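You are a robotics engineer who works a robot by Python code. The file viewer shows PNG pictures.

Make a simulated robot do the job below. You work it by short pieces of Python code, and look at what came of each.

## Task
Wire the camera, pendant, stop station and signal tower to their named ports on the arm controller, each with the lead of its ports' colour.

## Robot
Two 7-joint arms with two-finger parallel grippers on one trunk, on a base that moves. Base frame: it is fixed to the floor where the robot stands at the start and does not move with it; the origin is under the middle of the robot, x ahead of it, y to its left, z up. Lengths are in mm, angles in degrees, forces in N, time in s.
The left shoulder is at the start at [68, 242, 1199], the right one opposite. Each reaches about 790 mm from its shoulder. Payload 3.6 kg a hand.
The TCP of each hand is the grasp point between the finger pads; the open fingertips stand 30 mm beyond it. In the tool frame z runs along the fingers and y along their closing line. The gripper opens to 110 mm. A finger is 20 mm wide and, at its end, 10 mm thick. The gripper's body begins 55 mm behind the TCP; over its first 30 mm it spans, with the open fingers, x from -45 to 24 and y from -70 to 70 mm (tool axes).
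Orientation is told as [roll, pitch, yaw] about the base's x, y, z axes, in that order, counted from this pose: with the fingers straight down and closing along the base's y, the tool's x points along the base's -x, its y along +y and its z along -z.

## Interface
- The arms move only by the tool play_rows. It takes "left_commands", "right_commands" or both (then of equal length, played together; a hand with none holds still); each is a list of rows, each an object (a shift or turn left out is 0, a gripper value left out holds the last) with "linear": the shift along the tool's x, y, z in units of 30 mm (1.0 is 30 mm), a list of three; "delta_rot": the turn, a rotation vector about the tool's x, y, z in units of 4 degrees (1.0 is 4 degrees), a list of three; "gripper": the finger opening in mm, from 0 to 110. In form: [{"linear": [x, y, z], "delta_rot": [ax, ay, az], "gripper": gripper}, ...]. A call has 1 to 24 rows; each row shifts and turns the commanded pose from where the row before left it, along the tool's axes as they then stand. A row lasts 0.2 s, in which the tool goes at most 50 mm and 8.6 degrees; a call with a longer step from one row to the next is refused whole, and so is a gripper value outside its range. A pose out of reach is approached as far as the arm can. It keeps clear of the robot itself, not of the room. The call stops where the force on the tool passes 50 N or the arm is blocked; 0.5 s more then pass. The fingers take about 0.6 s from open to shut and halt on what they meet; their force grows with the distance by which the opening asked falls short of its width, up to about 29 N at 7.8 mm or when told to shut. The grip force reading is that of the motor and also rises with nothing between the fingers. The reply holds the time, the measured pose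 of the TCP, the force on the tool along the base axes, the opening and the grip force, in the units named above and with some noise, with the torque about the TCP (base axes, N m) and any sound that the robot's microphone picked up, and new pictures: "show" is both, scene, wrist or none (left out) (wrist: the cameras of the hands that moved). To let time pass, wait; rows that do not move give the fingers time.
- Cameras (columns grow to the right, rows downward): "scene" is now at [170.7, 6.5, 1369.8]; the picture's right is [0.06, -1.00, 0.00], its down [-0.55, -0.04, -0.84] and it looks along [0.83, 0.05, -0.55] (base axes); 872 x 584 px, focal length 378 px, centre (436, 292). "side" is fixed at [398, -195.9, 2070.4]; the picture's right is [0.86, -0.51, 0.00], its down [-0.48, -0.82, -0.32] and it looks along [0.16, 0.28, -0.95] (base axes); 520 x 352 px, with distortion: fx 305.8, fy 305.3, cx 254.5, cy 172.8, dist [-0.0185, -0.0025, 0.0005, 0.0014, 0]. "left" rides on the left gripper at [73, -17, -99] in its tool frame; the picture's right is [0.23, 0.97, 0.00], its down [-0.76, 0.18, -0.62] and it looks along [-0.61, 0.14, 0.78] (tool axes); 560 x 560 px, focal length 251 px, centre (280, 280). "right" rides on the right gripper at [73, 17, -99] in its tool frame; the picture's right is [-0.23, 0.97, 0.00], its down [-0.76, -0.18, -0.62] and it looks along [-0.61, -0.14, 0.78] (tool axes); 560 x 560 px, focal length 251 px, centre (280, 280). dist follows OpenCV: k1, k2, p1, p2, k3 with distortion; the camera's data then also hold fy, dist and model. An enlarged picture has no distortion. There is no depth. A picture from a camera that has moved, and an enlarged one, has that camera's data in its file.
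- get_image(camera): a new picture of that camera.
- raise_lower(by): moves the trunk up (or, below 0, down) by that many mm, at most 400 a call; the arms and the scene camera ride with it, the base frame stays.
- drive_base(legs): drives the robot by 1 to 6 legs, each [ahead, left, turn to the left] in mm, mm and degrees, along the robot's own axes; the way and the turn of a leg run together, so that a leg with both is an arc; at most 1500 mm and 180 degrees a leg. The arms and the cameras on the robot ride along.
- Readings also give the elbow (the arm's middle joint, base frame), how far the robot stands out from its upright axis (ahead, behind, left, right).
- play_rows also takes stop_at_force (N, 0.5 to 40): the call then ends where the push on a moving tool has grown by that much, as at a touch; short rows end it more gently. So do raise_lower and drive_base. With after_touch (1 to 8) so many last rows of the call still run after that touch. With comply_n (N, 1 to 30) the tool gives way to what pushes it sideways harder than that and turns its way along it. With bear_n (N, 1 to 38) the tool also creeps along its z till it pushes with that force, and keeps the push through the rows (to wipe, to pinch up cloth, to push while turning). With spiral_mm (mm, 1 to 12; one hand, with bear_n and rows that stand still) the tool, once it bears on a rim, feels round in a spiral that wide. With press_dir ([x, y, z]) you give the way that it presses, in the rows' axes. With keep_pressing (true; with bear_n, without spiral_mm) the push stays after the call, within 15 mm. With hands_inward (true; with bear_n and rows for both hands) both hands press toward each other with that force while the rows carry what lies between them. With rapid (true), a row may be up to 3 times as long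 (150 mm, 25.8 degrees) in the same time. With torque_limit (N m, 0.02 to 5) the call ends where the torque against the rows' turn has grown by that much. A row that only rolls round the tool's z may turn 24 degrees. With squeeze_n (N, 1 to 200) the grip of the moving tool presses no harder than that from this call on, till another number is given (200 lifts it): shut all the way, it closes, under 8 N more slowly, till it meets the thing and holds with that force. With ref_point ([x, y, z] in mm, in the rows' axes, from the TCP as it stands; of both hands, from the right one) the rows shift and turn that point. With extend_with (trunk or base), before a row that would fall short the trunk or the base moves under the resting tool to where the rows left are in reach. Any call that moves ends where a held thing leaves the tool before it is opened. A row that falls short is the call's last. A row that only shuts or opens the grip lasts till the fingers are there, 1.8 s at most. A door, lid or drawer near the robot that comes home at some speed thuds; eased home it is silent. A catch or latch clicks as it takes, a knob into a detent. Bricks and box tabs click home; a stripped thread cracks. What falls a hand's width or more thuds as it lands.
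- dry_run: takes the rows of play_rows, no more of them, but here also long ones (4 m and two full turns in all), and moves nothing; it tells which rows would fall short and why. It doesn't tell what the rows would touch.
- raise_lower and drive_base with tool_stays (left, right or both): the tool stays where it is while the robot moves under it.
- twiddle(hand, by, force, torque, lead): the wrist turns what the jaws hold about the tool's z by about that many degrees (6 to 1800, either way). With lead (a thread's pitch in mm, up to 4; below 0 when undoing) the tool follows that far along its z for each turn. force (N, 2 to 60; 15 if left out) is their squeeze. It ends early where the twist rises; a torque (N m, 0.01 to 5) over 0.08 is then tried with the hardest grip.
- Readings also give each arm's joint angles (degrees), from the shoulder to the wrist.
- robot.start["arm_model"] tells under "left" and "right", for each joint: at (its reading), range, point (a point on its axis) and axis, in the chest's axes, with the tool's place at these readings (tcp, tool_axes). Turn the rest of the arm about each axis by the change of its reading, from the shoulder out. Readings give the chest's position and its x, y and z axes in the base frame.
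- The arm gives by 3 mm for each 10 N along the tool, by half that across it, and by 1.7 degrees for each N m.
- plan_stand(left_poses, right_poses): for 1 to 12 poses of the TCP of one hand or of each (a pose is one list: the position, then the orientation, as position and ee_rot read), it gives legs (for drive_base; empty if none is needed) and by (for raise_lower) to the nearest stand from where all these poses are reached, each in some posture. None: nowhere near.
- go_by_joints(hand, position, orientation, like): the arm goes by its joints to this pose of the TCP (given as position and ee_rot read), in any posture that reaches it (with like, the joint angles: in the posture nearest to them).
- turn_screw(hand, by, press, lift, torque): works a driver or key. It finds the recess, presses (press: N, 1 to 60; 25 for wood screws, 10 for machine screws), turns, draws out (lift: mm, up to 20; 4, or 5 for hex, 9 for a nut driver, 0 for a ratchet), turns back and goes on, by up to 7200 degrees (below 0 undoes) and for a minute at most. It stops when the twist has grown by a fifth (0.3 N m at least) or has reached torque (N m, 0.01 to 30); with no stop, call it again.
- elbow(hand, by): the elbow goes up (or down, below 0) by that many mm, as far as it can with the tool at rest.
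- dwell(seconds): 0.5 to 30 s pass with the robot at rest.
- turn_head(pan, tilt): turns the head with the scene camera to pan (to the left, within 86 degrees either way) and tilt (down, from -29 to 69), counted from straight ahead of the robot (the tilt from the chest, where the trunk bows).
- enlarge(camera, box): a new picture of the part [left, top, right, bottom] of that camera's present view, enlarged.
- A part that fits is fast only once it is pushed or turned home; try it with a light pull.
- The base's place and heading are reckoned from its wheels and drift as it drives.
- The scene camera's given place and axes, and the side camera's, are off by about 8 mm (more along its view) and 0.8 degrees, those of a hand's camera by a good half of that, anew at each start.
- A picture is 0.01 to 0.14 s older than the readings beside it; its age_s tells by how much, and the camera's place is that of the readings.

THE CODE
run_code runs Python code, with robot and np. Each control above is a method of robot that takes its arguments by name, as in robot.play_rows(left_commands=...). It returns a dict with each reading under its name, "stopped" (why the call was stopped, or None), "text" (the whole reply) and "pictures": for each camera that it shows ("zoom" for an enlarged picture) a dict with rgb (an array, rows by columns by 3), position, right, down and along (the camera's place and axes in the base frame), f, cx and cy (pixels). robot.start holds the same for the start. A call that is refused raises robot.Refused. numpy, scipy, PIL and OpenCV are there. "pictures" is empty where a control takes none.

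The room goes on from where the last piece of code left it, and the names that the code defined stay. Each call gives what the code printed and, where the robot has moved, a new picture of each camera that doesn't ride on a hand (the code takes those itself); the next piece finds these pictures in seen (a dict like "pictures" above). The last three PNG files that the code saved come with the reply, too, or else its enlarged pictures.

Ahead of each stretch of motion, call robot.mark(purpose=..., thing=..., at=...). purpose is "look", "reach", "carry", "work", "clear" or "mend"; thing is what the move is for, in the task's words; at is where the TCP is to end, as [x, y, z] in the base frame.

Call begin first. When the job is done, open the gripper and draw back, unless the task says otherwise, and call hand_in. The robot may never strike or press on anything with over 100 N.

Request:
begin()

```text
The code runs in /workdir/runs/start0.
time: 0.0
left_position: [463.0, 340.7, 1219.2]
left_ee_rot: [0.0, 0.1, 0.1]
left_force: [0.3, 0.0, 0.7]
left_moment: [-0.02, 0.0, -0.01]
left_grip_width: 109.9
left_gripper_force: 0.1
left_joint angles: [133.6, 55.8, -100.9, 92.0, 163.8, -138.4, 90.5]
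left_elbow: [234.8, 481.4, 1308.5]
right_position: [410.9, -17.3, 1243.4]
right_ee_rot: [0.0, 0.1, 0.0]
right_force: [0.2, 0.4, -0.3]
right_moment: [-0.01, 0.02, -0.01]
right_grip_width: 109.7
right_gripper_force: 0.2
right_joint angles: [136.1, 13.5, -95.2, 88.2, -92.2, 117.3, -144.7]
right_elbow: [313.1, -288.6, 1391.3]
trunk travel left (down, up): [-315.0, 448.0]
robot x, y, heading: [-0.1, -1.3, -0.3]
stands out: [515.0, 281.0, 553.0, 347.0]
chest position: [48.9, 0.0, 1200.7]
chest axes: [[0.9908, 0.0, -0.135], [0.0, 1.0, -0.0001], [0.135, 0.0001, 0.9908]]
head pan, tilt: [3.7, 33.3]
at 0 s; pictures: scene, side
```

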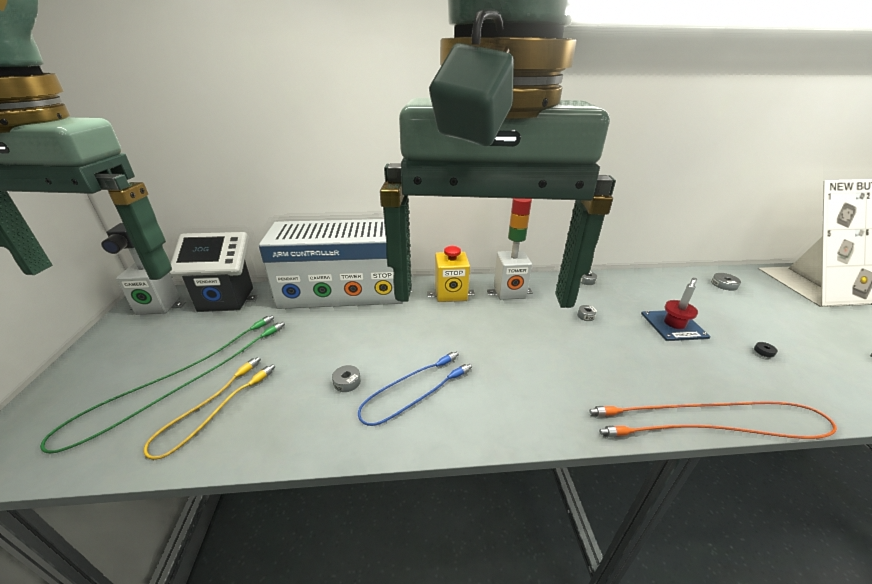

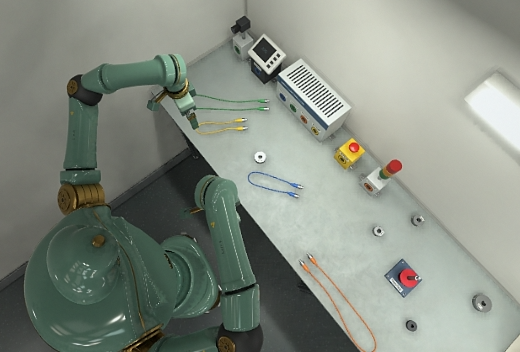

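```python
import json
print(robot.start.keys())
print(robot.start['arm_model'])
for k,v in robot.start['pictures'].items():
    print(k,{a:b for a,b in v.items() if a!='rgb'})
from PIL import Image
def save(p,name):
    Image.fromarray(np.asarray(p['rgb']).astype(np.uint8)).save(name)
Z={}
for n,b in dict(a=[100,200,300,334],b=[250,200,420,314],c=[410,200,580,314]).items():
    r=robot.enlarge(camera='scene',box=b)
    Z[n]=r['pictures']['zoom']
    print({a:b for a,b in Z[n].items() if a!='rgb'},Z[n]['rgb'].shape)
    save(Z[n],f'z{n}.png')
```

```text
dict_keys(['stopped', 'text', 'time', 'left_position', 'left_ee_rot', 'left_force', 'left_moment', 'left_grip_width', 'left_gripper_force', 'left_joint angles', 'left_elbow', 'right_position', 'right_ee_rot', 'right_force', 'right_moment', 'right_grip_width', 'right_gripper_force', 'right_joint angles', 'right_elbow', 'trunk travel left (down, up)', 'robot x, y, heading', 'stands out', 'chest position', 'chest axes', 'head pan, tilt', 'pictures', 'arm_model'])
{'left': {'at': [133.6, 55.83, -100.91, 92.04, 163.75, -138.38, 90.48], 'range': [[-66.0, 170.0], [-23.0, 147.0], [-147.0, 147.0], [2.0, 144.0], [-164.0, 164.0], [-164.0, 164.0], [-172.0, 172.0]], 'point': [[19.3, 173.5, 0.2], [19.3, 241.5, 0.2], [57.4, 319.0, 36.5], [167.1, 483.6, 133.6], [244.6, 453.6, 183.0], [382.4, 339.8, 263.2], [389.8, 339.8, 208.7]], 'axis': [[0.0, -1.0, -0.0001], [-0.69, -0.0001, 0.7238], [-0.4066, -0.8273, -0.3877], [0.5642, 0.1064, -0.8187], [-0.7036, 0.5808, -0.4094], [-0.9256, 0.0065, 0.3783], [-0.1354, 0.0, 0.9908]], 'slides': [False, False, False, False, False, False, False], 'tcp': [408.1, 339.8, 75.0], 'tool_axes': [[-0.9908, -0.0009, -0.1354], [-0.0009, 1.0, -0.0002], [0.1354, 0.0, -0.9908]]}, 'right': {'at': [136.13, 13.54, -95.19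, 88.18, -92.19, 117.25, -144.7], 'range': [[-66.0, 170.0], [-23.0, 147.0], [-147.0, 147.0], [2.0, 144.0], [-164.0, 164.0], [-164.0, 164.0], [-172.0, 172.0]], 'point': [[19.3, -173.9, 0.2], [19.4, -241.9, 0.2], [82.4, -263.8, 65.8], [236.1, -286.7, 222.0], [278.4, -206.0, 254.1], [326.9, -17.9, 279.2], [334.3, -17.9, 224.7]], 'axis': [[0.0, -1.0, -0.0001], [0.7212, 0.0001, -0.6927], [0.6735, -0.2343, 0.7011], [-0.7036, 0.0878, 0.7052], [0.248, 0.9603, 0.1279], [-0.4289, 0.7066, -0.5628], [0.1345, 0.0003, -0.9909]], 'slides': [False, False, False, False, False, False, False], 'tcp': [352.5, -17.9, 90.9], 'tool_axes': [[-0.9909, -0.0005, -0.1345], [-0.0005, 1.0, 0.0002], [0.1345, 0.0003, -0.9909]]}}
scene {'position': array([ 170.7,    6.5, 1369.8]), 'right': array([ 6.440e-02, -9.979e-01,  1.000e-04]), 'down': array([-0.5482, -0.0355, -0.8356]), 'along': array([ 0.8338,  0.0538, -0.5494]), 'f': 377.7, 'cx': 436.0, 'cy': 292.0, 'age_s': 0.035}
right {'position': array([ 3.3800e+02, -1.1000e+00,  1.3412e+03]), 'right': array([2.262e-01, 9.741e-01, 3.000e-04]), 'down': array([ 0.7635, -0.1775,  0.6208]), 'along': array([ 0.6048, -0.1401, -0.784 ]), 'f': 251.3, 'cx': 280.0, 'cy': 280.0, 'age_s': 0.034}
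left {'position': array([ 390.4,  321.7, 1320.2]), 'right': array([-0.2295,  0.9733, -0.    ]), 'down': array([0.7616, 0.1796, 0.6226]), 'along': array([ 0.606 ,  0.1429, -0.7825]), 'f': 251.3, 'cx': 280.0, 'cy': 280.0, 'age_s': 0.027}
side {'position': array([ 398. , -195.9, 2070.4]), 'right': array([ 0.8604, -0.5096,  0.    ]), 'down': array([-0.4829, -0.8152, -0.3198]), 'along': array([ 0.163 ,  0.2751, -0.9475]), 'f': 305.8, 'cx': 254.5, 'cy': 172.8, 'fy': 305.3, 'dist': array([-0.0185, -0.0025,  0.0005,  0.0014,  0.    ]), 'model': 'radial', 'age_s': 0.07}
{'position': array([ 170.7,    6.5, 1369.8]), 'right': array([ 6.440e-02, -9.979e-01,  1.000e-04]), 'down': array([-0.5482, -0.0355, -0.8356]), 'along': array([ 0.8338,  0.0538, -0.5494]), 'f': 1646.1, 'cx': 1464.5, 'cy': 401.0, 'age_s': 0.035} (584, 872, 3)
{'position': array([ 170.7,    6.5, 1369.8]), 'right': array([ 6.440e-02, -9.979e-01,  1.000e-04]), 'down': array([-0.5482, -0.0355, -0.8356]), 'along': array([ 0.8338,  0.0538, -0.5494]), 'f': 1934.8, 'cx': 953.4, 'cy': 471.3, 'age_s': 0.035} (584, 872, 3)
{'position': array([ 170.7,    6.5, 1369.8]), 'right': array([ 6.440e-02, -9.979e-01,  1.000e-04]), 'down': array([-0.5482, -0.0355, -0.8356]), 'along': array([ 0.8338,  0.0538, -0.5494]), 'f': 1934.8, 'cx': 133.8, 'cy': 471.3, 'age_s': 0.035} (584, 872, 3)
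at 0 s; pictures: za.png, zb.png, zc.png
```

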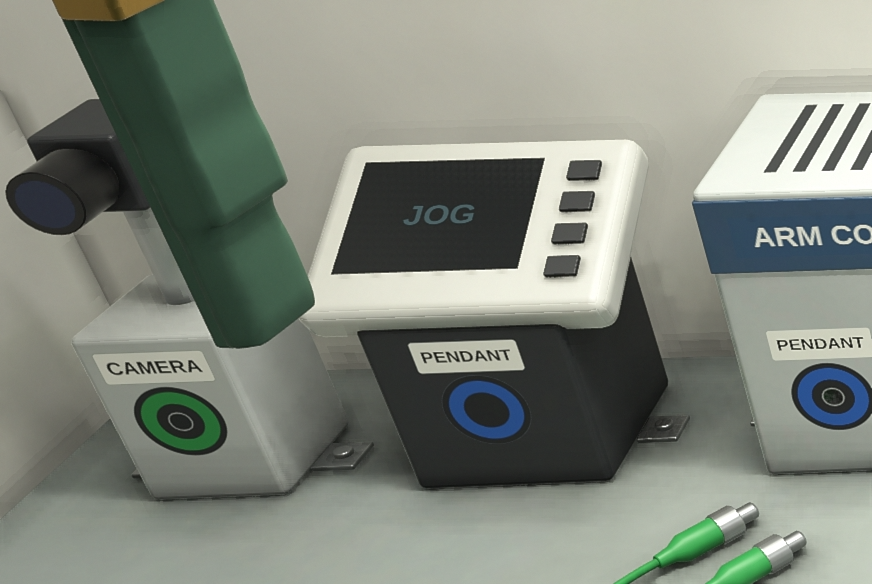

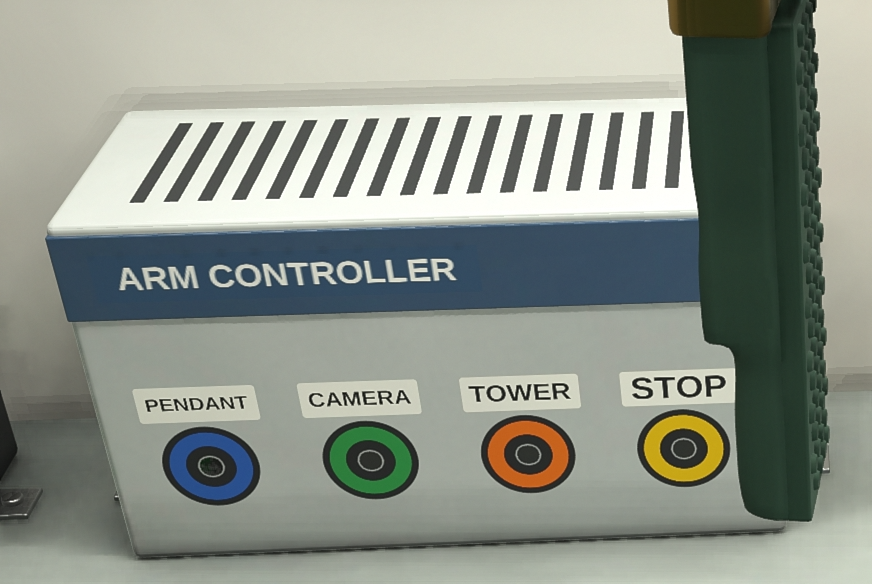

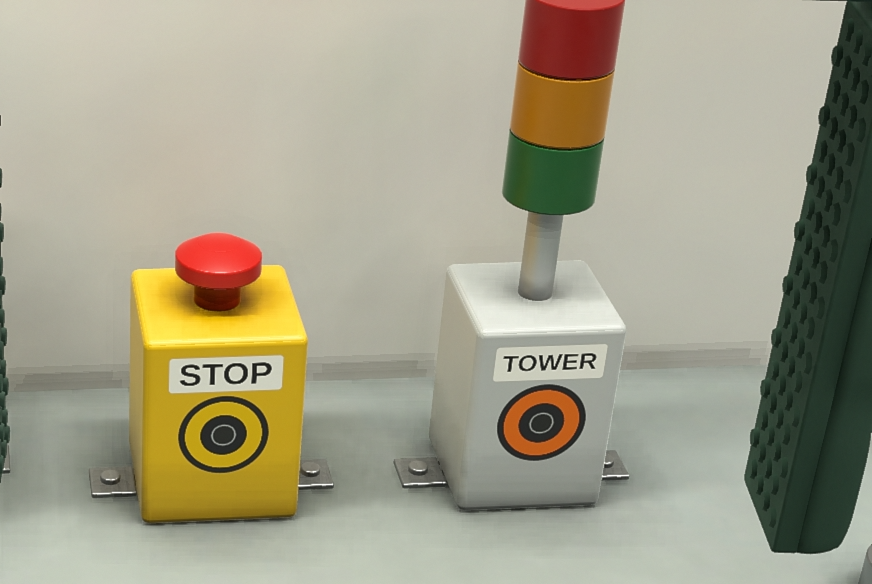

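```python
for n,b in dict(d=[200,300,320,380],e=[400,330,500,397],f=[570,385,670,452]).items():
    r=robot.enlarge(camera='scene',box=b)
    Z[n]=r['pictures']['zoom']
    save(Z[n],f'z{n}.png')
```

```text
at 0 s; pictures: zd.png, ze.png, zf.png
```

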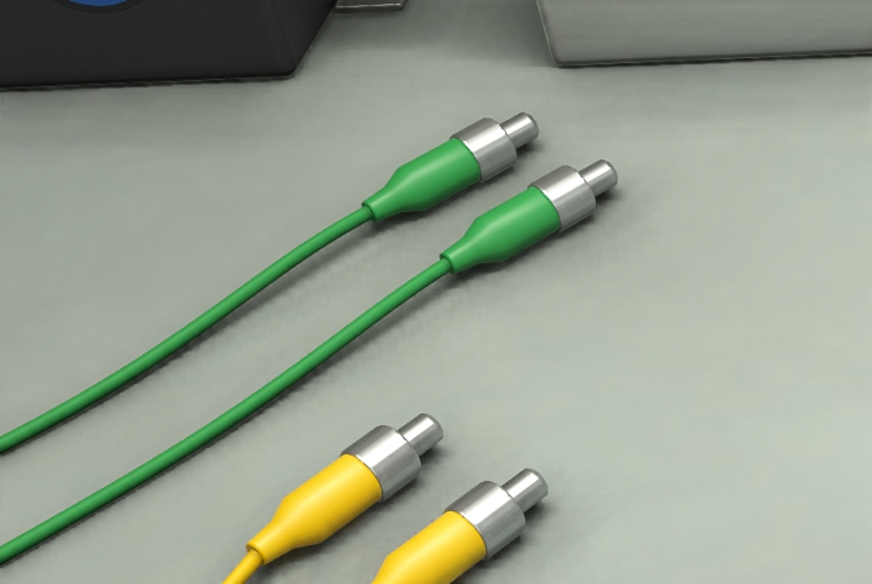

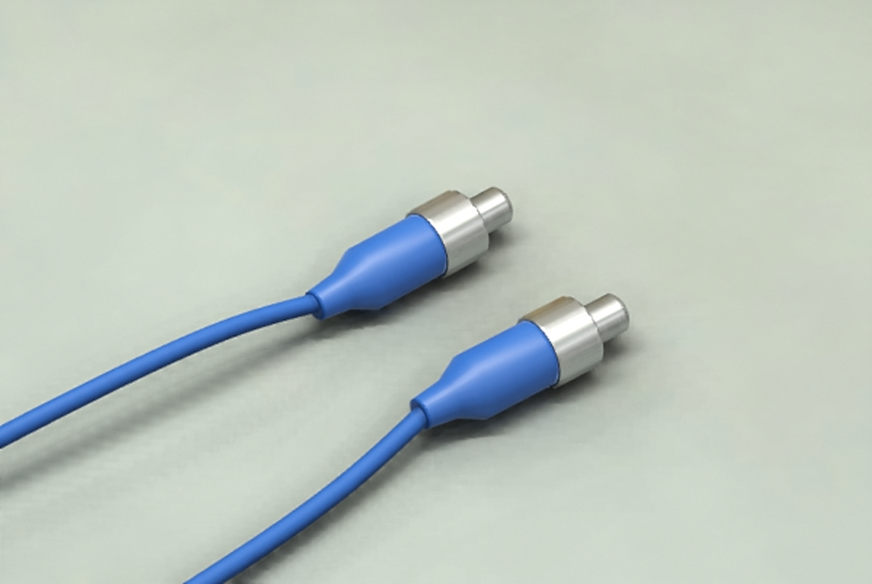

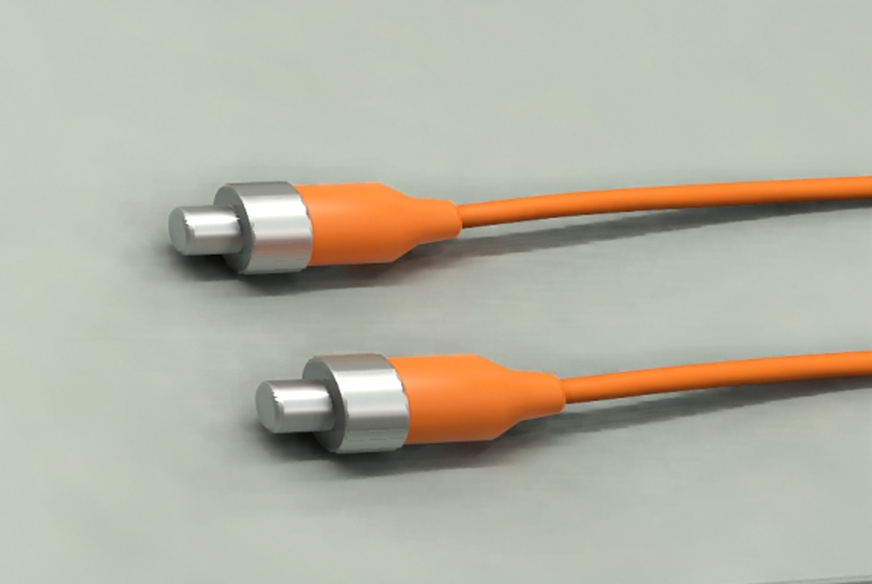

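```python
H0={}
for c in ['left','right']:
    H0[c]=robot.get_image(camera=c)['pictures'][c]
    save(H0[c],f'h{c}.png')
r=robot.enlarge(camera='side',box=[180,0,440,176]); Z['s1']=r['pictures']['zoom']; save(Z['s1'],'s1.png')
```

```text
at 0 s; pictures: hleft.png, hright.png, s1.png
```

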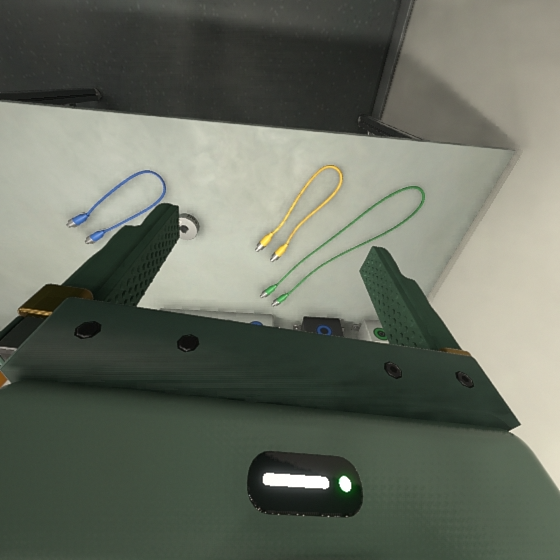

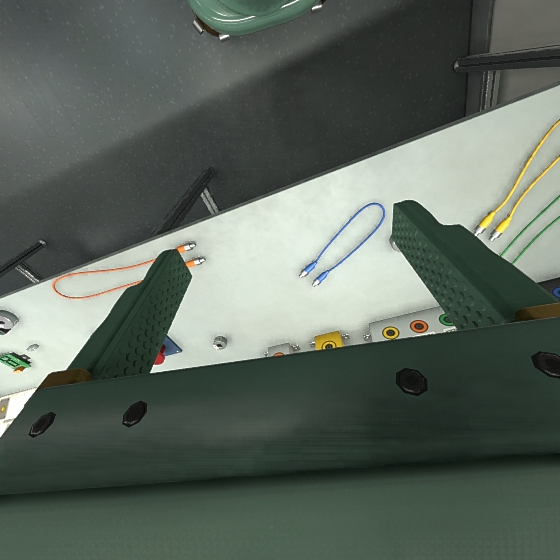

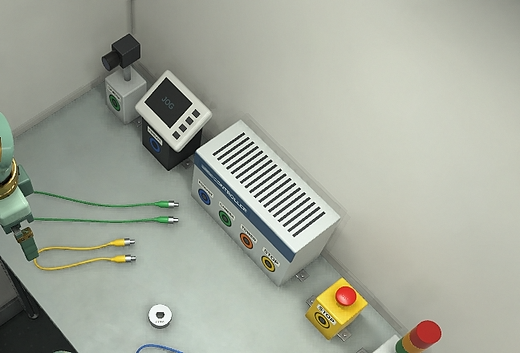

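```python
def zoom(cam,box,name):
    r=robot.enlarge(camera=cam,box=[int(round(b)) for b in box]); p=r['pictures']['zoom']; Z[name]=p; save(p,name+'.png'); return p
zoom('left',[235,215,335,315],'l1')
zoom('right',[280,250,460,380],'r1')
zoom('side',[225,80,345,160],'s2')
for n in ['l1','r1','s2']: print(Z[n]['rgb'].shape,Z[n]['f'],Z[n]['cx'],Z[n]['cy'])
```

```text
(560, 560, 3) 1407.3 252.0 364.0
(560, 560, 3) 781.8 0.0 171.1
(353, 520, 3) 1321.1 128.0 405.6
at 0 s; pictures: l1.png, r1.png, s2.png
```

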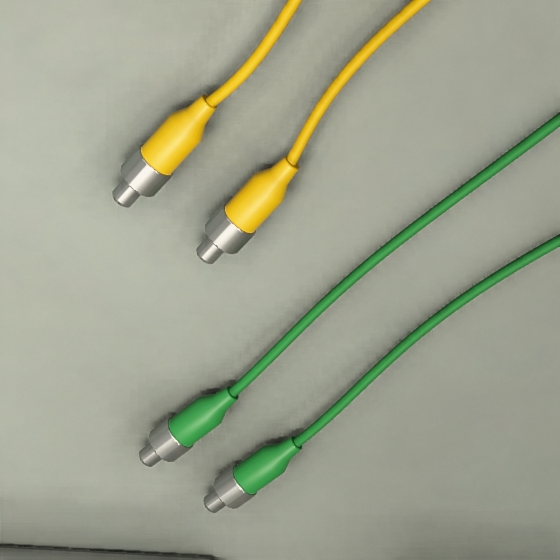

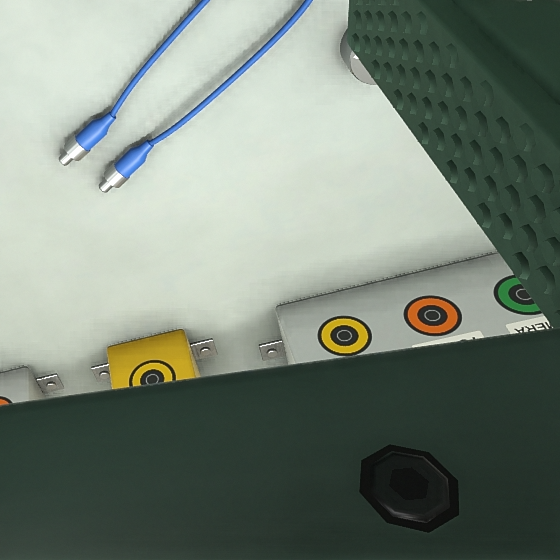

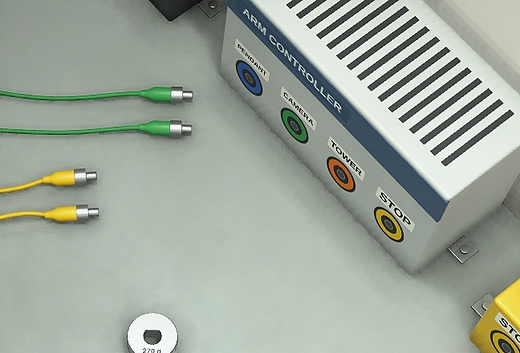

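```python
np.set_printoptions(precision=1,suppress=True,linewidth=150)
def ray(p,u,v):
    d=np.array(p['along'])+np.array(p['right'])*(u-p['cx'])/p['f']+np.array(p['down'])*(v-p['cy'])/p.get('fy',p['f'])
    return np.array(p['position'],float),d/np.linalg.norm(d)
def proj(p,X):
    d=np.array(X,float)-p['position']; z=d@p['along']
    return np.array([p['cx']+p['f']*(d@p['right'])/z,p['cy']+p.get('fy',p['f'])*(d@p['down'])/z])
def tri(obs):
    A=np.zeros((3,3));b=np.zeros(3);rs=[]
    for p,u,v in obs:
        o,d=ray(p,u,v);M=np.eye(3)-np.outer(d,d);A+=M;b+=M@o;rs.append((o,M))
    X=np.linalg.solve(A,b)
    return X,np.array([np.linalg.norm(M@(X-o)) for o,M in rs])
def onz(p,u,v,z):
    o,d=ray(p,u,v);return o+d*(z-o[2])/d[2]
def onplane(p,u,v,P0,n):
    o,d=ray(p,u,v);return o+d*((np.array(P0)-o)@n)/(d@n)
OB=dict(
 cP=[('b',211,467),('s2',250,77)],
 cC=[('b',370.5,461),('s2',294.5,125),('r1',522,294)],
 cT=[('b',528,454),('s2',341,174),('r1',432.5,315.5)],
 cS=[('b',684,448),('s2',389,224),('r1',344.5,336)],
 dS=[('c',223.5,434),('r1',152.5,379.5)],
 g1t=[('d',532,124),('l1',211,505),('s2',192,96)],
 g2t=[('d',611,172),('l1',146,459),('s2',191,129.5)],
 g1r=[('d',368,212),('l1',298,442),('s2',140,93.5)],
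 g2r=[('d',446,263),('l1',233,392),('s2',139,128)],
 y1t=[('d',434,425),('l1',205,256),('s2',97,176)],
 y2t=[('d',539,480),('l1',121,200),('s2',99,212)],
 y1r=[('d',253,553),('l1',292,162),('s2',43,180)],
 b1t=[('e',504,201),('r1',104,189)],
 b2t=[('e',619,308),('r1',63,162)],
 b1r=[('e',313,304),('r1',150,142)],
 b2r=[('e',419,414),('r1',112,116)],
)
for k,o in OB.items():
    print(k,*tri([(Z[n],u,v) for n,u,v in o]))
```

```text
cP [895.1 396.  880.1] [1. 1.]
cC [902.  318.2 889.7] [7.3 2.4 9.4]
cT [910.7 247.  891.4] [7.6 2.1 9.3]
cS [920.2 175.7 892.1] [8.1 2.4 9.9]
dS [1119.8    8.5  773.2] [7.2 7.2]
g1t [836.5 415.3 853.4] [7.1 7.7 5.7]
g2t [813.9 380.8 854.4] [7.3 7.8 6.1]
g1r [790.6 445.4 853.2] [7.1 8.3 6.2]
g2r [767.8 410.3 854.6] [7.4 7.9 6.1]
y1t [701.4 383.5 855.1] [7.1 7.6 6.6]
y2t [681.9 346.  856.7] [7.2 7.3 6.7]
y1r [650.6 406.5 857.2] [7.2 7.8 6.8]
b1t [803.3  -6.5 791.9] [5. 5.]
b2t [752.9 -35.5 805.7] [5.9 5.9]
b1r [753.1  39.5 801. ] [4.8 4.8]
b2r [717.9  12.  802.1] [5.3 5.3]
at 0 s; pictures: none, as the robot has not moved
```

```python
zoom('right',[150,215,230,295],'r2')
zoom('side',[280,235,350,283],'s3')
zoom('side',[270,130,400,218],'s4')
```

```text
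at 0 s; pictures: r2.png, s3.png, s4.png
```

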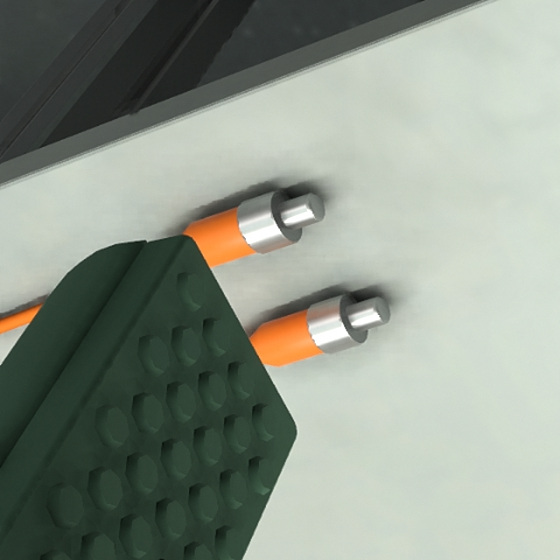

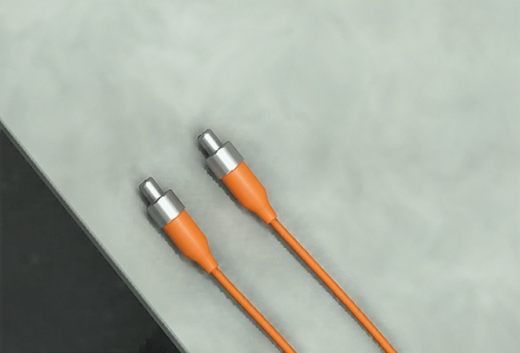

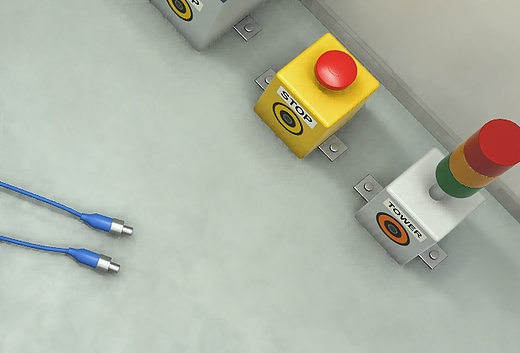

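```python
zoom('left',[290,270,410,390],'l2')
zoom('side',[215,10,305,71],'s5')
zoom('scene',[360,160,640,347],'g')
```

```text
at 0 s; pictures: l2.png, s5.png, g.png
```

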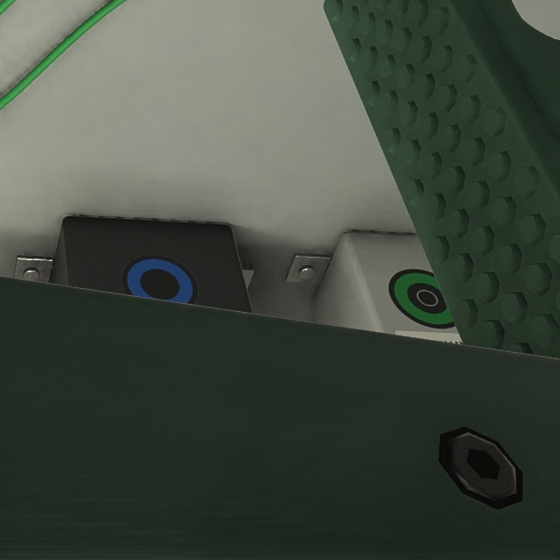

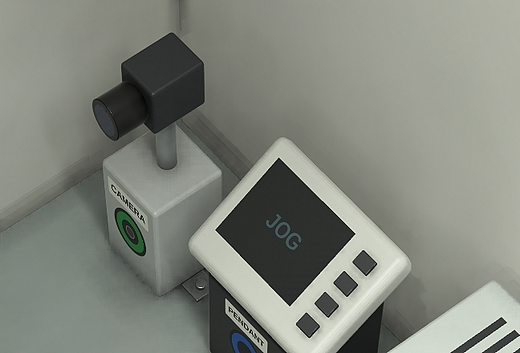

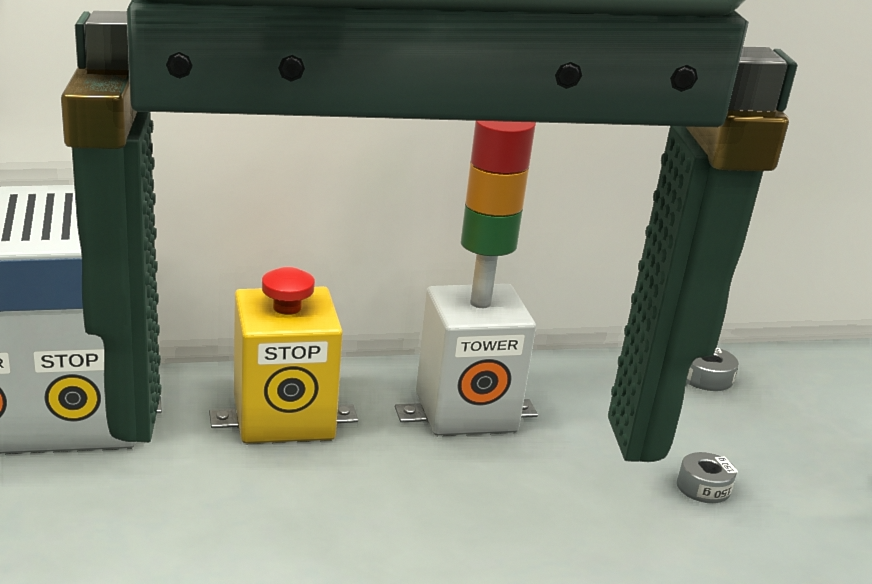

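```python
from scipy.spatial.transform import Rotation as Rot
from scipy.optimize import least_squares
OB['dS'].append(('s4',289,119))
OB['dT']=[('c',541.5,422.5),('s4',392.5,229)]
OB['dC']=[('a',180.5,421),('l2',427.5,298.5),('s5',130,231)]
OB['dP']=[('a',486,409),('l2',160,283)]
OB['b1t'].append(('s4',132,231)); OB['b2t'].append(('s4',118,269)); OB['b1r'].append(('s4',81,217)); OB['b2r'].append(('s4',69,251))
OB['o1t']=[('f',179,231),('r2',382,310),('s3',203,134)]
OB['o2t']=[('f',266,407),('r2',317,207),('s3',145,182)]
OB['o1r']=[('f',461,217),('s3',274,220)]
OB['o2r']=[('f',564,392),('s3',215,270)]
OB['y2r']=[('l1',210,101),('s2',45,214)]
OB['boltC']=[('a',342,453),('l2',307,272),('s5',200,286)]
OB['boltP']=[('a',664,423),('l2',32,274),('s2',212,3)]
OB['boltS1']=[('c',110,477),('r1',205,350),('s4',266,81)]
OB['boltS2']=[('c',311,469),('r1',103,375),('s4',333,148)]
OB['boltT1']=[('c',417,467),('r1',51,382),('s4',369,187)]
camof=lambda n:{'l':'left','r':'right','s':'side'}.get(n[0],'scene') if len(n)>1 else 'scene'
cams=['scene','side','left','right']
sig={'scene':(6,0.6),'side':(6,0.6),'left':(3,0.35),'right':(3,0.35)}
def corr(p,c):
    R=Rot.from_rotvec(np.radians(c[3:])).as_matrix()
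    q=dict(p); q['position']=p['position']+c[:3]
    for k in ['right','down','along']: q[k]=R@p[k]
    return q
keys=list(OB)
X0=np.array([tri([(Z[n],u,v) for n,u,v in OB[k]])[0] for k in keys])
def res(x):
    C={c:x[6*i:6*i+6] for i,c in enumerate(cams)}
    zp,zq=x[24:26]; X=x[26:].reshape(-1,3); r=[]
    for c in cams: r+=list(C[c][:3]/sig[c][0])+list(C[c][3:]/sig[c][1])
    for k,P in zip(keys,X):
        for n,u,v in OB[k]:
            r+=list((proj(corr(Z[n],C[camof(n)]),P)-[u,v])/1.5)
        if k[0] in 'gybo' and k[1] in '12': r.append((P[2]-zp)/0.7)
        if k[0] in 'cd' and len(k)==2: r.append((P[2]-zq)/1.0)
    return np.array(r)
s=least_squares(res,np.r_[np.zeros(24),850,890,X0.ravel()],loss='soft_l1')
print(s.cost); print(s.x[:24].reshape(4,6).round(2)); print(s.x[24:26])
P0={k:P for k,P in zip(keys,s.x[26:].reshape(-1,3))}
for k in keys: print(k,P0[k])
C0={c:s.x[6*i:6*i+6] for i,c in enumerate(cams)}
cov=np.linalg.inv(s.jac.T@s.jac); print(np.sqrt(np.diag(cov))[:29])
sc=corr(robot.start['pictures']['scene'],C0['scene'])
zt=s.x[24]-8
for nm,uv in dict(edgeL=(0,503),edgeR=(870,437),backL=(112,312),leftE=(0,408),backR=(740,262),wt=(346,384),gl=(43,447),yl=(150,458),bl=(368,424),ol=(835,425)).items(): print(nm,onz(sc,*uv,zt))
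```

```text
17.8647613929445
[[-0.9 -1.   4.8 -0.5 -0.4 -0.4]
 [-1.6  1.6 -0.9 -0.4  0.2  0. ]
 [-1.6  0.8  3.   0.2 -0.  -0.4]
 [ 2.8 -1.  -9.2  0.   0.   0.4]]
[862.  903.5]
cP [877.  373.8 903.1]
cC [886.4 304.2 903.2]
cT [896.5 235.4 903.6]
cS [906.7 166.1 903.6]
dS [930.7   2.9 903.4]
g1t [831.5 405.8 861.8]
g2t [809.8 372.1 861.8]
g1r [785.5 435.6 861.9]
g2r [763.8 401.9 862.2]
y1t [698.2 375.8 861.8]
y2t [679.8 339.1 861.8]
y1r [648.8 399.7 862.3]
b1t [738.7 -10.3 862. ]
b2t [705.5 -35.9 862.1]
b1r [702.3  31.3 862.1]
b2r [671.2   7.  861.8]
dT [ 950.7 -145.2  903.6]
dC [830.7 694.7 903.6]
dP [851.1 545.9 903.8]
o1t [ 608.6 -235.   862. ]
o2t [ 569.1 -239.6  861.8]
o1r [ 615.6 -290.7  862. ]
o2r [ 575.8 -295.4  862. ]
y2r [631.  363.9 862. ]
boltC [870.1 651.6 859. ]
boltP [909.4 491.7 859.2]
boltS1 [953.8  56.9 862.1]
boltS2 [971.1 -40.9 860.2]
boltT1 [978.9 -93.5 858. ]
[3.2 3.  4.5 0.2 0.2 0.3 5.3 5.2 5.5 0.3 0.3 0.3 2.9 2.8 4.4 0.3 0.3 0.3 3.  2.7 4.8 0.2 0.3 0.3 6.9 6.9 5.8 4.8 6.9]
edgeL [408.8 602.9 854. ]
edgeR [ 592.5 -675.3  854. ]
backL [834.4 789.2 854. ]
leftE [558.4 764.3 854. ]
backR [1196.2 -833.7  854. ]
wt [650.2 193.7 854. ]
gl [492.6 623.7 854. ]
yl [485.  448.2 854. ]
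bl [566.  135.3 854. ]
ol [ 613.2 -637.7  854. ]
at 0 s; pictures: none, as the robot has not moved
```

```python
zoom('side',[0,130,330,352],'s6')
zoom('right',[150,0,370,220],'r3')
rc=corr(H0['right'],C0['right'])
for uv in [(255,35),(200,28),(320,8),(222,36)]:
    print(uv,[onz(rc,*uv,z) for z in (50,150,250)])
yawB=8.15
def Rz(a): return Rot.from_euler('z',a,degrees=True).as_matrix()
RB=Rz(yawB)
for k in keys: print(k,RB.T@P0[k])
import inspect
print([m for m in dir(robot) if not m.startswith('_')])
```

```text
(255, 35) [array([191.1, -61.4,  50. ]), array([202.8, -56.7, 150. ]), array([214.4, -52.1, 250. ])]
(200, 28) [array([ 129.6, -250.8,   50. ]), array([ 146.1, -231.4,  150. ]), array([ 162.6, -212. ,  250. ])]
(320, 8) [array([175.7, 179.9,  50. ]), array([188.6, 165.7, 150. ]), array([201.5, 151.5, 250. ])]
(222, 36) [array([ 166.9, -180.5,   50. ]), array([ 180.5, -166.6,  150. ]), array([ 194. , -152.7,  250. ])]
cP [921.2 245.7 903.1]
cC [920.5 175.4 903.2]
cT [920.8 105.9 903.6]
cS [921.1  35.9 903.6]
dS [ 921.7 -129.   903.4]
g1t [880.6 283.9 861.8]
g2t [854.3 253.6 861.8]
g1r [839.3 319.9 861.9]
g2r [813.  289.6 862.2]
y1t [744.4 273.  861.8]
y2t [721.  239.3 861.8]
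y1r [698.9 303.6 862.3]
b1t [ 729.8 -114.9  862. ]
b2t [ 693.2 -135.6  862.1]
b1r [699.6 -68.6 862.1]
b2r [665.4 -88.2 861.8]
dT [ 920.5 -278.6  903.6]
dC [920.8 569.9 903.6]
dP [919.9 419.7 903.8]
o1t [ 569.2 -318.9  862. ]
o2t [ 529.4 -317.8  861.8]
o1r [ 568.1 -375.1  862. ]
o2r [ 528.1 -374.   862. ]
y2r [676.2 270.8 862. ]
boltC [953.7 521.7 859. ]
boltP [969.9 357.8 859.2]
boltS1 [952.2 -78.9 862.1]
boltS2 [ 955.5 -178.2  860.2]
boltT1 [ 955.7 -231.3  858. ]
['Refused', 'start']
at 0 s; pictures: s6.png, r3.png
```

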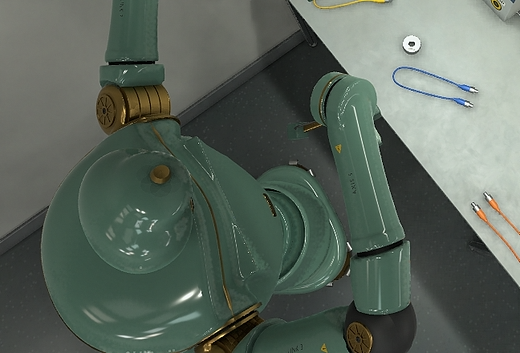

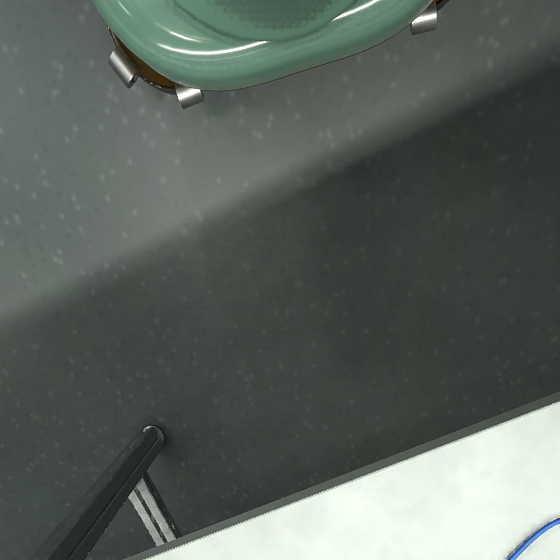

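```python
lc=corr(H0['left'],C0['left'])
B=lambda X: RB.T@np.array(X)
for uv in [(413,0),(395,60),(380,115)]: print('wall/floor',B(onz(lc,*uv,0)),B(onz(lc,*uv,80)))
for uv in [(517,150),(480,215),(432,300)]: print('table left edge',B(onz(lc,*uv,853)))
for uv in [(363,122),(97,95)]: print('leg',B(onz(lc,*uv,0)))
print('leg',B(onz(corr(Z['r3'],C0['right']),150,432,0)))
cz=lambda n: corr(Z[n],C0[camof(n)])
def T(obs): 
    X,e=tri([(cz(n),u,v) for n,u,v in obs]); return B(X),e
print('pendant front right corner',T([('a',612,312),('s5',312,372-5)]))
print('pendant screen FL',T([('a',332,274),('s5',216,231)]))
print('pendant screen FR',T([('a',518,268),('s5',291,305)]))
print('pendant screen BL',T([('a',366,161),('s5',279,158)]))
print('pendant FL corner',T([('a',303,312),('s5',189,243)]))
print('lens',T([('a',45,203),('s5',105,120)]))
print('ctrl top FL',T([('b',47,236),('s1',195,153)]))
print('stop btn',T([('c',218,252),('s4',336,69)]))
print('tower top',T([('c',550,62),('s4',480,163)]))
zoom('left',[340,0,560,220],'l3')
zoom('scene',[0,150,200,484],'h')
```

```text
wall/floor [169.7 723.2   0. ] [185.5 695.5  80. ]
wall/floor [332.1 718.5   0. ] [338. 691.  80.]
wall/floor [515.9 719.7   0. ] [510.7 692.1  80. ]
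table left edge [490.3 674.8 853. ]
table left edge [607.5 679.8 853. ]
table left edge [838.4 690.6 853. ]
leg [548.  652.2   0. ]
leg [ 545.7 -499.8    0. ]
leg [ 535.9 -506.5    0. ]
pendant front right corner (array([927. , 347.6, 955.4]), array([1.5, 1.5]))
pendant screen FL (array([937.3, 478.3, 976.3]), array([0.3, 0.3]))
pendant screen FR (array([939.7, 390.8, 975.1]), array([0., 0.]))
pendant screen BL (array([ 998.3,  478.5, 1009.6]), array([0.2, 0.2]))
pendant FL corner (array([920.3, 489.2, 964.7]), array([0.7, 0.7]))
lens (array([ 905.3,  569. , 1034.1]), array([0.1, 0.1]))
ctrl top FL (array([ 916.6,  286.7, 1020.2]), array([0.8, 0.8]))
stop btn (array([ 957. , -128.5,  978.9]), array([0.3, 0.3]))
tower top (array([ 946.2, -274.4, 1068.6]), array([6.1, 6.1]))
at 0 s; pictures: l3.png, h.png
```

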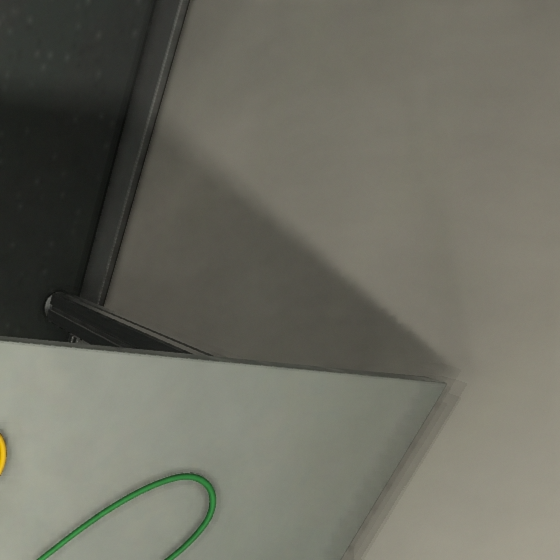

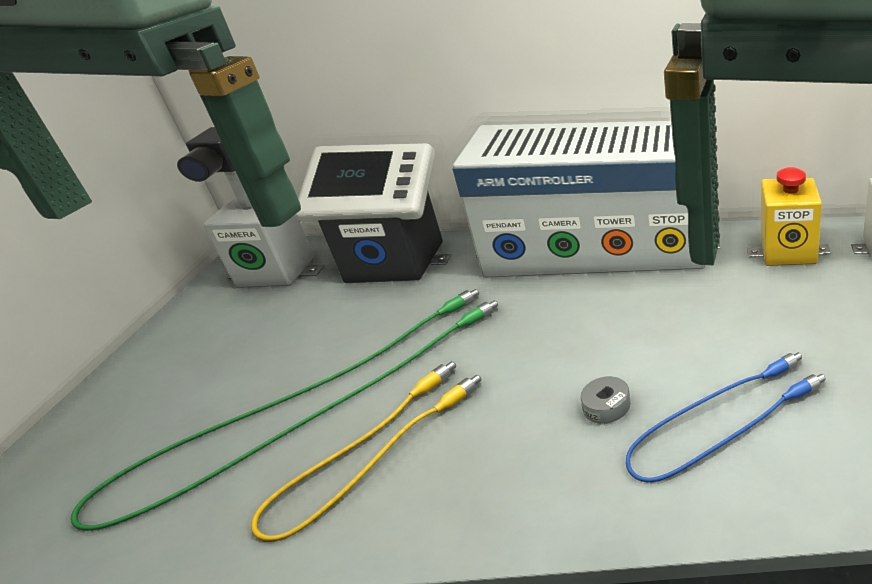

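```python
AM=robot.start['arm_model']
R0=np.diag([-1.,1,-1])
def Ry(a): return Rot.from_euler('y',a,degrees=True).as_matrix()
def Rx(a): return Rot.from_euler('x',a,degrees=True).as_matrix()
def rpy2R(e): return Rot.from_euler('xyz',e,degrees=True).as_matrix()@R0
def R2rpy(R): return Rot.from_matrix(R@R0).as_euler('xyz',degrees=True)
def toolR(yaw,tilt=30,roll=0): return Rz(yaw)@Rx(roll)@Ry(-tilt)@R0
def fk(h,q):
    m=AM[h]; R=np.eye(3); t=np.zeros(3); pts=[]; axs=[]
    for i in range(7):
        p=np.array(m['point'][i]); a=np.array(m['axis'][i]); a=a/np.linalg.norm(a)
        pts.append(R@p+t); axs.append(R@a)
        Ri=Rot.from_rotvec(a*np.radians(q[i]-m['at'][i])).as_matrix()
        t=t+R@(p-Ri@p); R=R@Ri
    return R@np.array(m['tcp'])+t, R@np.array(m['tool_axes']).T, np.array(pts), np.array(axs)
def chest(r): return np.array(r['chest position']),np.array(r['chest axes']).T
cp,cR=chest(robot.start)
for h in ['left','right']:
    p,R,pts,_=fk(h,robot.start[h+'_joint angles']); print(cp+cR@p,R2rpy(cR@R),cp+cR@pts[3],cp+cR@pts[5])
def ikstep(h,q,P,R,cp,cR,n=30):
    q=np.array(q,float); rg=np.array(AM[h]['range'])
    Pc=cR.T@(P-cp); Rc=cR.T@R
    for _ in range(n):
        p,Rr,pts,axs=fk(h,q)
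        e=np.r_[Pc-p,200*Rot.from_matrix(Rc@Rr.T).as_rotvec()]
        if np.linalg.norm(e)<0.3: break
        J=np.vstack([np.cross(axs,p-pts).T,200*axs.T])
        dq=np.degrees(J.T@np.linalg.solve(J@J.T+100*np.eye(6),e))
        dq*=min(1,15/np.abs(dq).max())
        q=np.clip(q+dq,rg[:,0],rg[:,1])
    return q,np.linalg.norm(e)
def follow(h,q,P,R,cp,cR,N=12):
    p,Rr,_,_=fk(h,q); p=cp+cR@p; Rr=cR@Rr; rv=Rot.from_matrix(R@Rr.T).as_rotvec(); el=[]; em=0
    for s in np.linspace(0,1,N+1)[1:]:
        q,e=ikstep(h,q,p+(P-p)*s,Rot.from_rotvec(rv*s).as_matrix()@Rr,cp,cR); em=max(em,e)
        el.append(cp+cR@fk(h,q)[2][3])
    return q,em,np.array(el)
def tcp_for(tip,yaw,tilt=30,back=42.5,drop=6.5):
    R=toolR(yaw,tilt); f=Rz(yaw)[:,0]
    corner=np.array(tip)-f*back-np.array([0,0,drop])
    return corner-R@np.array([10,0,30.]),R
def yawof(t,r): d=np.array(t)-r; return np.degrees(np.arctan2(d[1],d[0]))
nB=RB[:,0]
G={k:tcp_for(P0[k+'t'],yawof(P0[k+'t'],P0[k+'r'])) for k in ['y1','y2','g1','g2','b1','b2','o1','o2']}
G.update({k:tcp_for(P0[k]+12*nB,yawB) for k in ['cP','cC','cT','cS','dS','dT','dC','dP']})
def trystand(u,v,hd,dz=0):
    b=RB@np.array([u,v,dz]); Rh=Rz(hd); c=b+Rh@cp; Rc=Rh@cR
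    for h,seq in dict(right=['y2','dS','y1','cS','o2','cT','o1','dT'],left=['g2','cC','g1','dC','b1','cP','b2','dP']).items():
        q=robot.start[h+'_joint angles']
        for k in seq:
            q,e,el=follow(h,q,*G[k],c,Rc)
            print(h,k,q.round(0),'err %.1f'%e,'elbow',B(el[-1]).round(0),'vmax %.0f'%(el@RB)[:,1].max())
trystand(230,130,8)
```

```text
[ 463.4  339.7 1220. ] [-0.  -0.   0.1] [ 232.6  483.5 1310.5] [ 463.4  339.8 1410. ]
[ 410.2  -17.8 1242.8] [-0.1  0.1  0. ] [ 312.9 -286.5 1388.7] [ 410.4  -17.6 1432.8]
right y2 [  90.  -23. -113.   60. -145.  105.  -86.] err 41.6 elbow [ 570.   34. 1148.] vmax 34
right dS [  98.   37. -111.   78. -126.   57. -142.] err 0.1 elbow [ 562. -280. 1189.] vmax -1
right y1 [  80.  -23. -102.   43. -162.  110. -100.] err 110.4 elbow [ 559.   35. 1109.] vmax 35
right cS [  87.   17.  -92.   70. -147.   77. -140.] err 0.0 elbow [ 598. -177. 1138.] vmax 12
right o2 [ 122.  103. -136.   97.  -92.   86. -172.] err 468.1 elbow [ 262. -421. 1159.] vmax -232
right cT [ 106.   -2. -131.   61. -107.   53. -122.] err 0.2 elbow [ 608.  -79. 1223.] vmax -79
right o1 [ 100.   92. -120.   91.  -81.   79. -172.] err 470.3 elbow [ 313. -425. 1184.] vmax -132
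right dT [ 100.   49. -115.   68. -105.   47. -167.] err 0.0 elbow [ 522. -330. 1193.] vmax -330
left g2 [ 72.  39. -79.  88.  83. -64.  27.] err 0.0 elbow [ 537.  544. 1090.] vmax 616
left cC [ 81.   9. -81.  65.  71. -85.  84.] err 0.0 elbow [ 599.  393. 1111.] vmax 536
left g1 [ 72.  39. -77.  80.  88. -63.  17.] err 0.0 elbow [ 538.  544. 1092.] vmax 544
left dC [ 76.  52. -73.  64.  89. -64.  31.] err 0.0 elbow [ 503.  598. 1128.] vmax 599
left b1 [ 73. -11. -87.  69.  72. -71.  46.] err 0.1 elbow [ 573.  283. 1074.] vmax 602
left cP [ 80.  20. -80.  73.  72. -83.  80.] err 0.0 elbow [ 588.  453. 1109.] vmax 453
left b2 [ 72. -13. -89.  71.  71. -72.  49.] err 0.0 elbow [ 568.  272. 1072.] vmax 449
left dP [ 78.  42. -78.  78.  78. -73.  60.] err 0.0 elbow [ 536.  560. 1120.] vmax 560
at 0 s; pictures: none, as the robot has not moved
```

```python
rng=np.random.default_rng(0)
def standT(u,v,hd,dz=0):
    b=RB@np.array([u,v,dz]); Rh=Rz(hd); return b+Rh@cp,Rh@cR
def sols(h,P,R,c,Rc,n=40):
    rg=np.array(AM[h]['range']); out=[]
    for i in range(n):
        q0=rng.uniform(rg[:,0],rg[:,1]); q0[:4]=[rng.uniform(40,130),rng.uniform(0,70),rng.uniform(-130,-40),70]
        q,e=ikstep(h,q0,P,R,c,Rc,40)
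        if e<0.5: out.append(np.r_[q,B(c+Rc@fk(h,q)[2][3])])
    out=np.array(out)
    return out[np.lexsort((out[:,2],np.sign(out[:,5])))] if len(out) else out
c,Rc=standT(230,130,8)
for k in ['o2','cT','dT','y1']:
    print(k); print(sols('right',*G[k],c,Rc,20).round(0))
```

```text
o2
[[ 128.  104. -140.   97.  137.  -89.  -75.  257. -419. 1149.]
 [ 110.  101. -127.   97.  140.  -82.  -80.  267. -423. 1174.]
 [  98.   99. -117.   97.  142.  -79.  -83.  272. -424. 1185.]
 [  87.   99. -109.   97.  143.  -77.  -84.  276. -425. 1192.]
 [  83.   98. -105.   97.  144.  -76.  -85.  278. -425. 1195.]
 [  -6.  107.  -36.   97.  164.  -59. -108.  337. -415. 1266.]
 [  91.   99. -112.   97.  -81.   78.   52.  275. -424. 1190.]
 [  90.   99. -111.   97.  -81.   77.   52.  275. -424. 1190.]
 [  90.   99. -111.   97.  -81.   77.   52.  275. -425. 1191.]
 [  85.   98. -107.   97.  -80.   77.   52.  277. -425. 1194.]
 [  76.    7.   99.   97.   38.  155.  -82.  580. -179. 1080.]]
cT
[[ 112.   -9. -147.   60.  116.  -41.   81.  600.  -47. 1249.]
 [  84.    5.  -86.   61.   74.  -82.   85.  602. -113. 1124.]
 [  79.    5.  -77.   60.   69.  -87.   83.  596. -110. 1103.]
 [  78.    5.  -76.   60.   68.  -87.   82.  595. -109. 1101.]
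 [  64.   -4.  -45.   60.   46.  -99.   71.  565.  -71. 1041.]
 [ 102.    0. -123.   60. -115.   59. -125.  610.  -91. 1207.]
 [  89.    5.  -96.   60. -143.   76. -137.  607. -112. 1147.]
 [  63.   -4.  -44.   60.  164.   99. -171.  564.  -69. 1040.]
 [  63.   -4.  -44.   60.  164.   99. -171.  564.  -69. 1040.]
 [  62.   -5.  -42.   60.  162.   99. -172.  562.  -65. 1037.]
 [  54.  -21.  -11.   60.  133.   98.  169.  527.    5. 1021.]]
dT
[[ 114.   40. -147.   68.  120.  -30.   28.  544. -300. 1245.]
 [ 105.   47. -125.   68.  104.  -42.   36.  528. -324. 1209.]
 [  95.   50. -107.   68.   96.  -51.   38.  518. -334. 1180.]
 [  90.   51.  -98.   68.   93.  -55.   38.  514. -336. 1165.]
 [  89.   51.  -96.   68.   93.  -56.   38.  513. -336. 1162.]
 [  80.   51.  -80.   68.   88.  -63.   38.  508. -335. 1136.]
 [  73.   49.  -68.   68.   84.  -69.   38.  505. -332. 1116.]
 [  58.   41.  -36.   68.   72.  -84.   34.  502. -304. 1059.]
 [  56.   39.  -30.   68.   70.  -87.   33.  503. -296. 1049.]
 [  51.   18.    6.   68.  164.  102.  136.  522. -210. 1003.]]
y1
[]
at 0 s; pictures: none, as the robot has not moved
```

```python
import cv2
p=zoom('side',[80,160,280,295],'s7'); q=corr(p,C0['side']); im=np.ascontiguousarray(p['rgb']).copy()
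for r_,col in [(150,(255,255,0)),(200,(0,255,255)),(250,(255,0,0))]:
    for y in range(-200,201,20):
        cv2.circle(im,tuple(int(a) for a in proj(q,[r_,y,850])),2,col,-1)
Image.fromarray(im).save('s7.png')
def tryseq(h,seq,q,u,v,hd):
    c,Rc=standT(u,v,hd)
    for k in seq:
        q,e,el=follow(h,q,*G[k],c,Rc)
        print(h,k,q.round(0),'err %.1f'%e,'elbow',B(el[-1]).round(0),'vmax %.0f'%(el@RB)[:,1].max())
    return q
q=tryseq('left',['y2','cS','y1','dS'],robot.start['left_joint angles'],240,-80,8)
q=tryseq('left',['g2','cC','g1','dC','b1','cP','b2','dP'],q,240,100,8)
q=tryseq('right',['o2','cT','o1','dT'],[87,99,-109,97,143,-77,-84],240,100,8)
def cable_len(p,pts,z): 
    X=np.array([onz(p,u,v,z) for u,v in pts]); return np.linalg.norm(np.diff(X,axis=0),axis=1).sum()
hh=cz('h')
print('yellow',cable_len(hh,[(412,396),(385,425),(330,458),(280,488),(256,515),(255,533),(268,539),(295,527),(335,492),(380,448),(410,422),(436,409)],856))
print('blue',cable_len(hh,[(762,374),(720,388),(670,415),(638,442),(628,465),(638,479),(665,477),(710,453),(760,420),(783,398)],856))
```

```text
left y2 [ 75.  81. -94. 116.  83. -44.  17.] err 0.0 elbow [ 380.  465. 1167.] vmax 466
left cS [ 85.  22. -90.  76.  76. -79.  84.] err 0.0 elbow [ 602.  252. 1134.] vmax 459
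left y1 [ 75.  80. -93. 108.  92. -44.   7.] err 0.0 elbow [ 384.  464. 1166.] vmax 464
left dS [ 85.  -7. -89.  48.  75. -80.  86.] err 0.2 elbow [ 607.   92. 1131.] vmax 456
left g2 [ 78.  44. -88.  91.  86. -57.  25.] err 0.1 elbow [ 538.  539. 1116.] vmax 539
left cC [ 85.  16. -90.  72.  76. -81.  87.] err 0.0 elbow [ 609.  399. 1131.] vmax 531
left g1 [ 77.  44. -86.  83.  92. -57.  14.] err 0.0 elbow [ 539.  537. 1115.] vmax 537
left dC [ 82.  55. -83.  63.  95. -59.  26.] err 0.0 elbow [ 505.  580. 1145.] vmax 581
left b1 [ 78.  -4. -94.  79.  73. -68.  52.] err 0.1 elbow [ 598.  287. 1091.] vmax 586
left cP [ 84.  27. -89.  79.  76. -78.  82.] err 0.0 elbow [ 593.  455. 1132.] vmax 455
left b2 [ 77.  -7. -95.  81.  72. -70.  56.] err 0.0 elbow [ 595.  274. 1089.] vmax 451
left dP [ 84.  48. -88.  80.  81. -66.  59.] err 0.0 elbow [ 535.  551. 1144.] vmax 551
right o2 [  87.  101. -109.  104.  139.  -73.  -81.] err 0.0 elbow [ 275. -454. 1195.] vmax -454
right cT [ 90.   1. -99.  59.  81. -76.  89.] err 0.3 elbow [ 616. -119. 1151.] vmax -119
right o1 [  85.   94. -106.   98.  141.  -74.  -80.] err 0.3 elbow [ 312. -455. 1189.] vmax -185
right dT [  97.   50. -109.   75.   91.  -51.   47.] err 0.0 elbow [ 528. -364. 1186.] vmax -364
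yellow 376.71898320297083
blue 386.190006284676
at 0 s; pictures: s7.png
```

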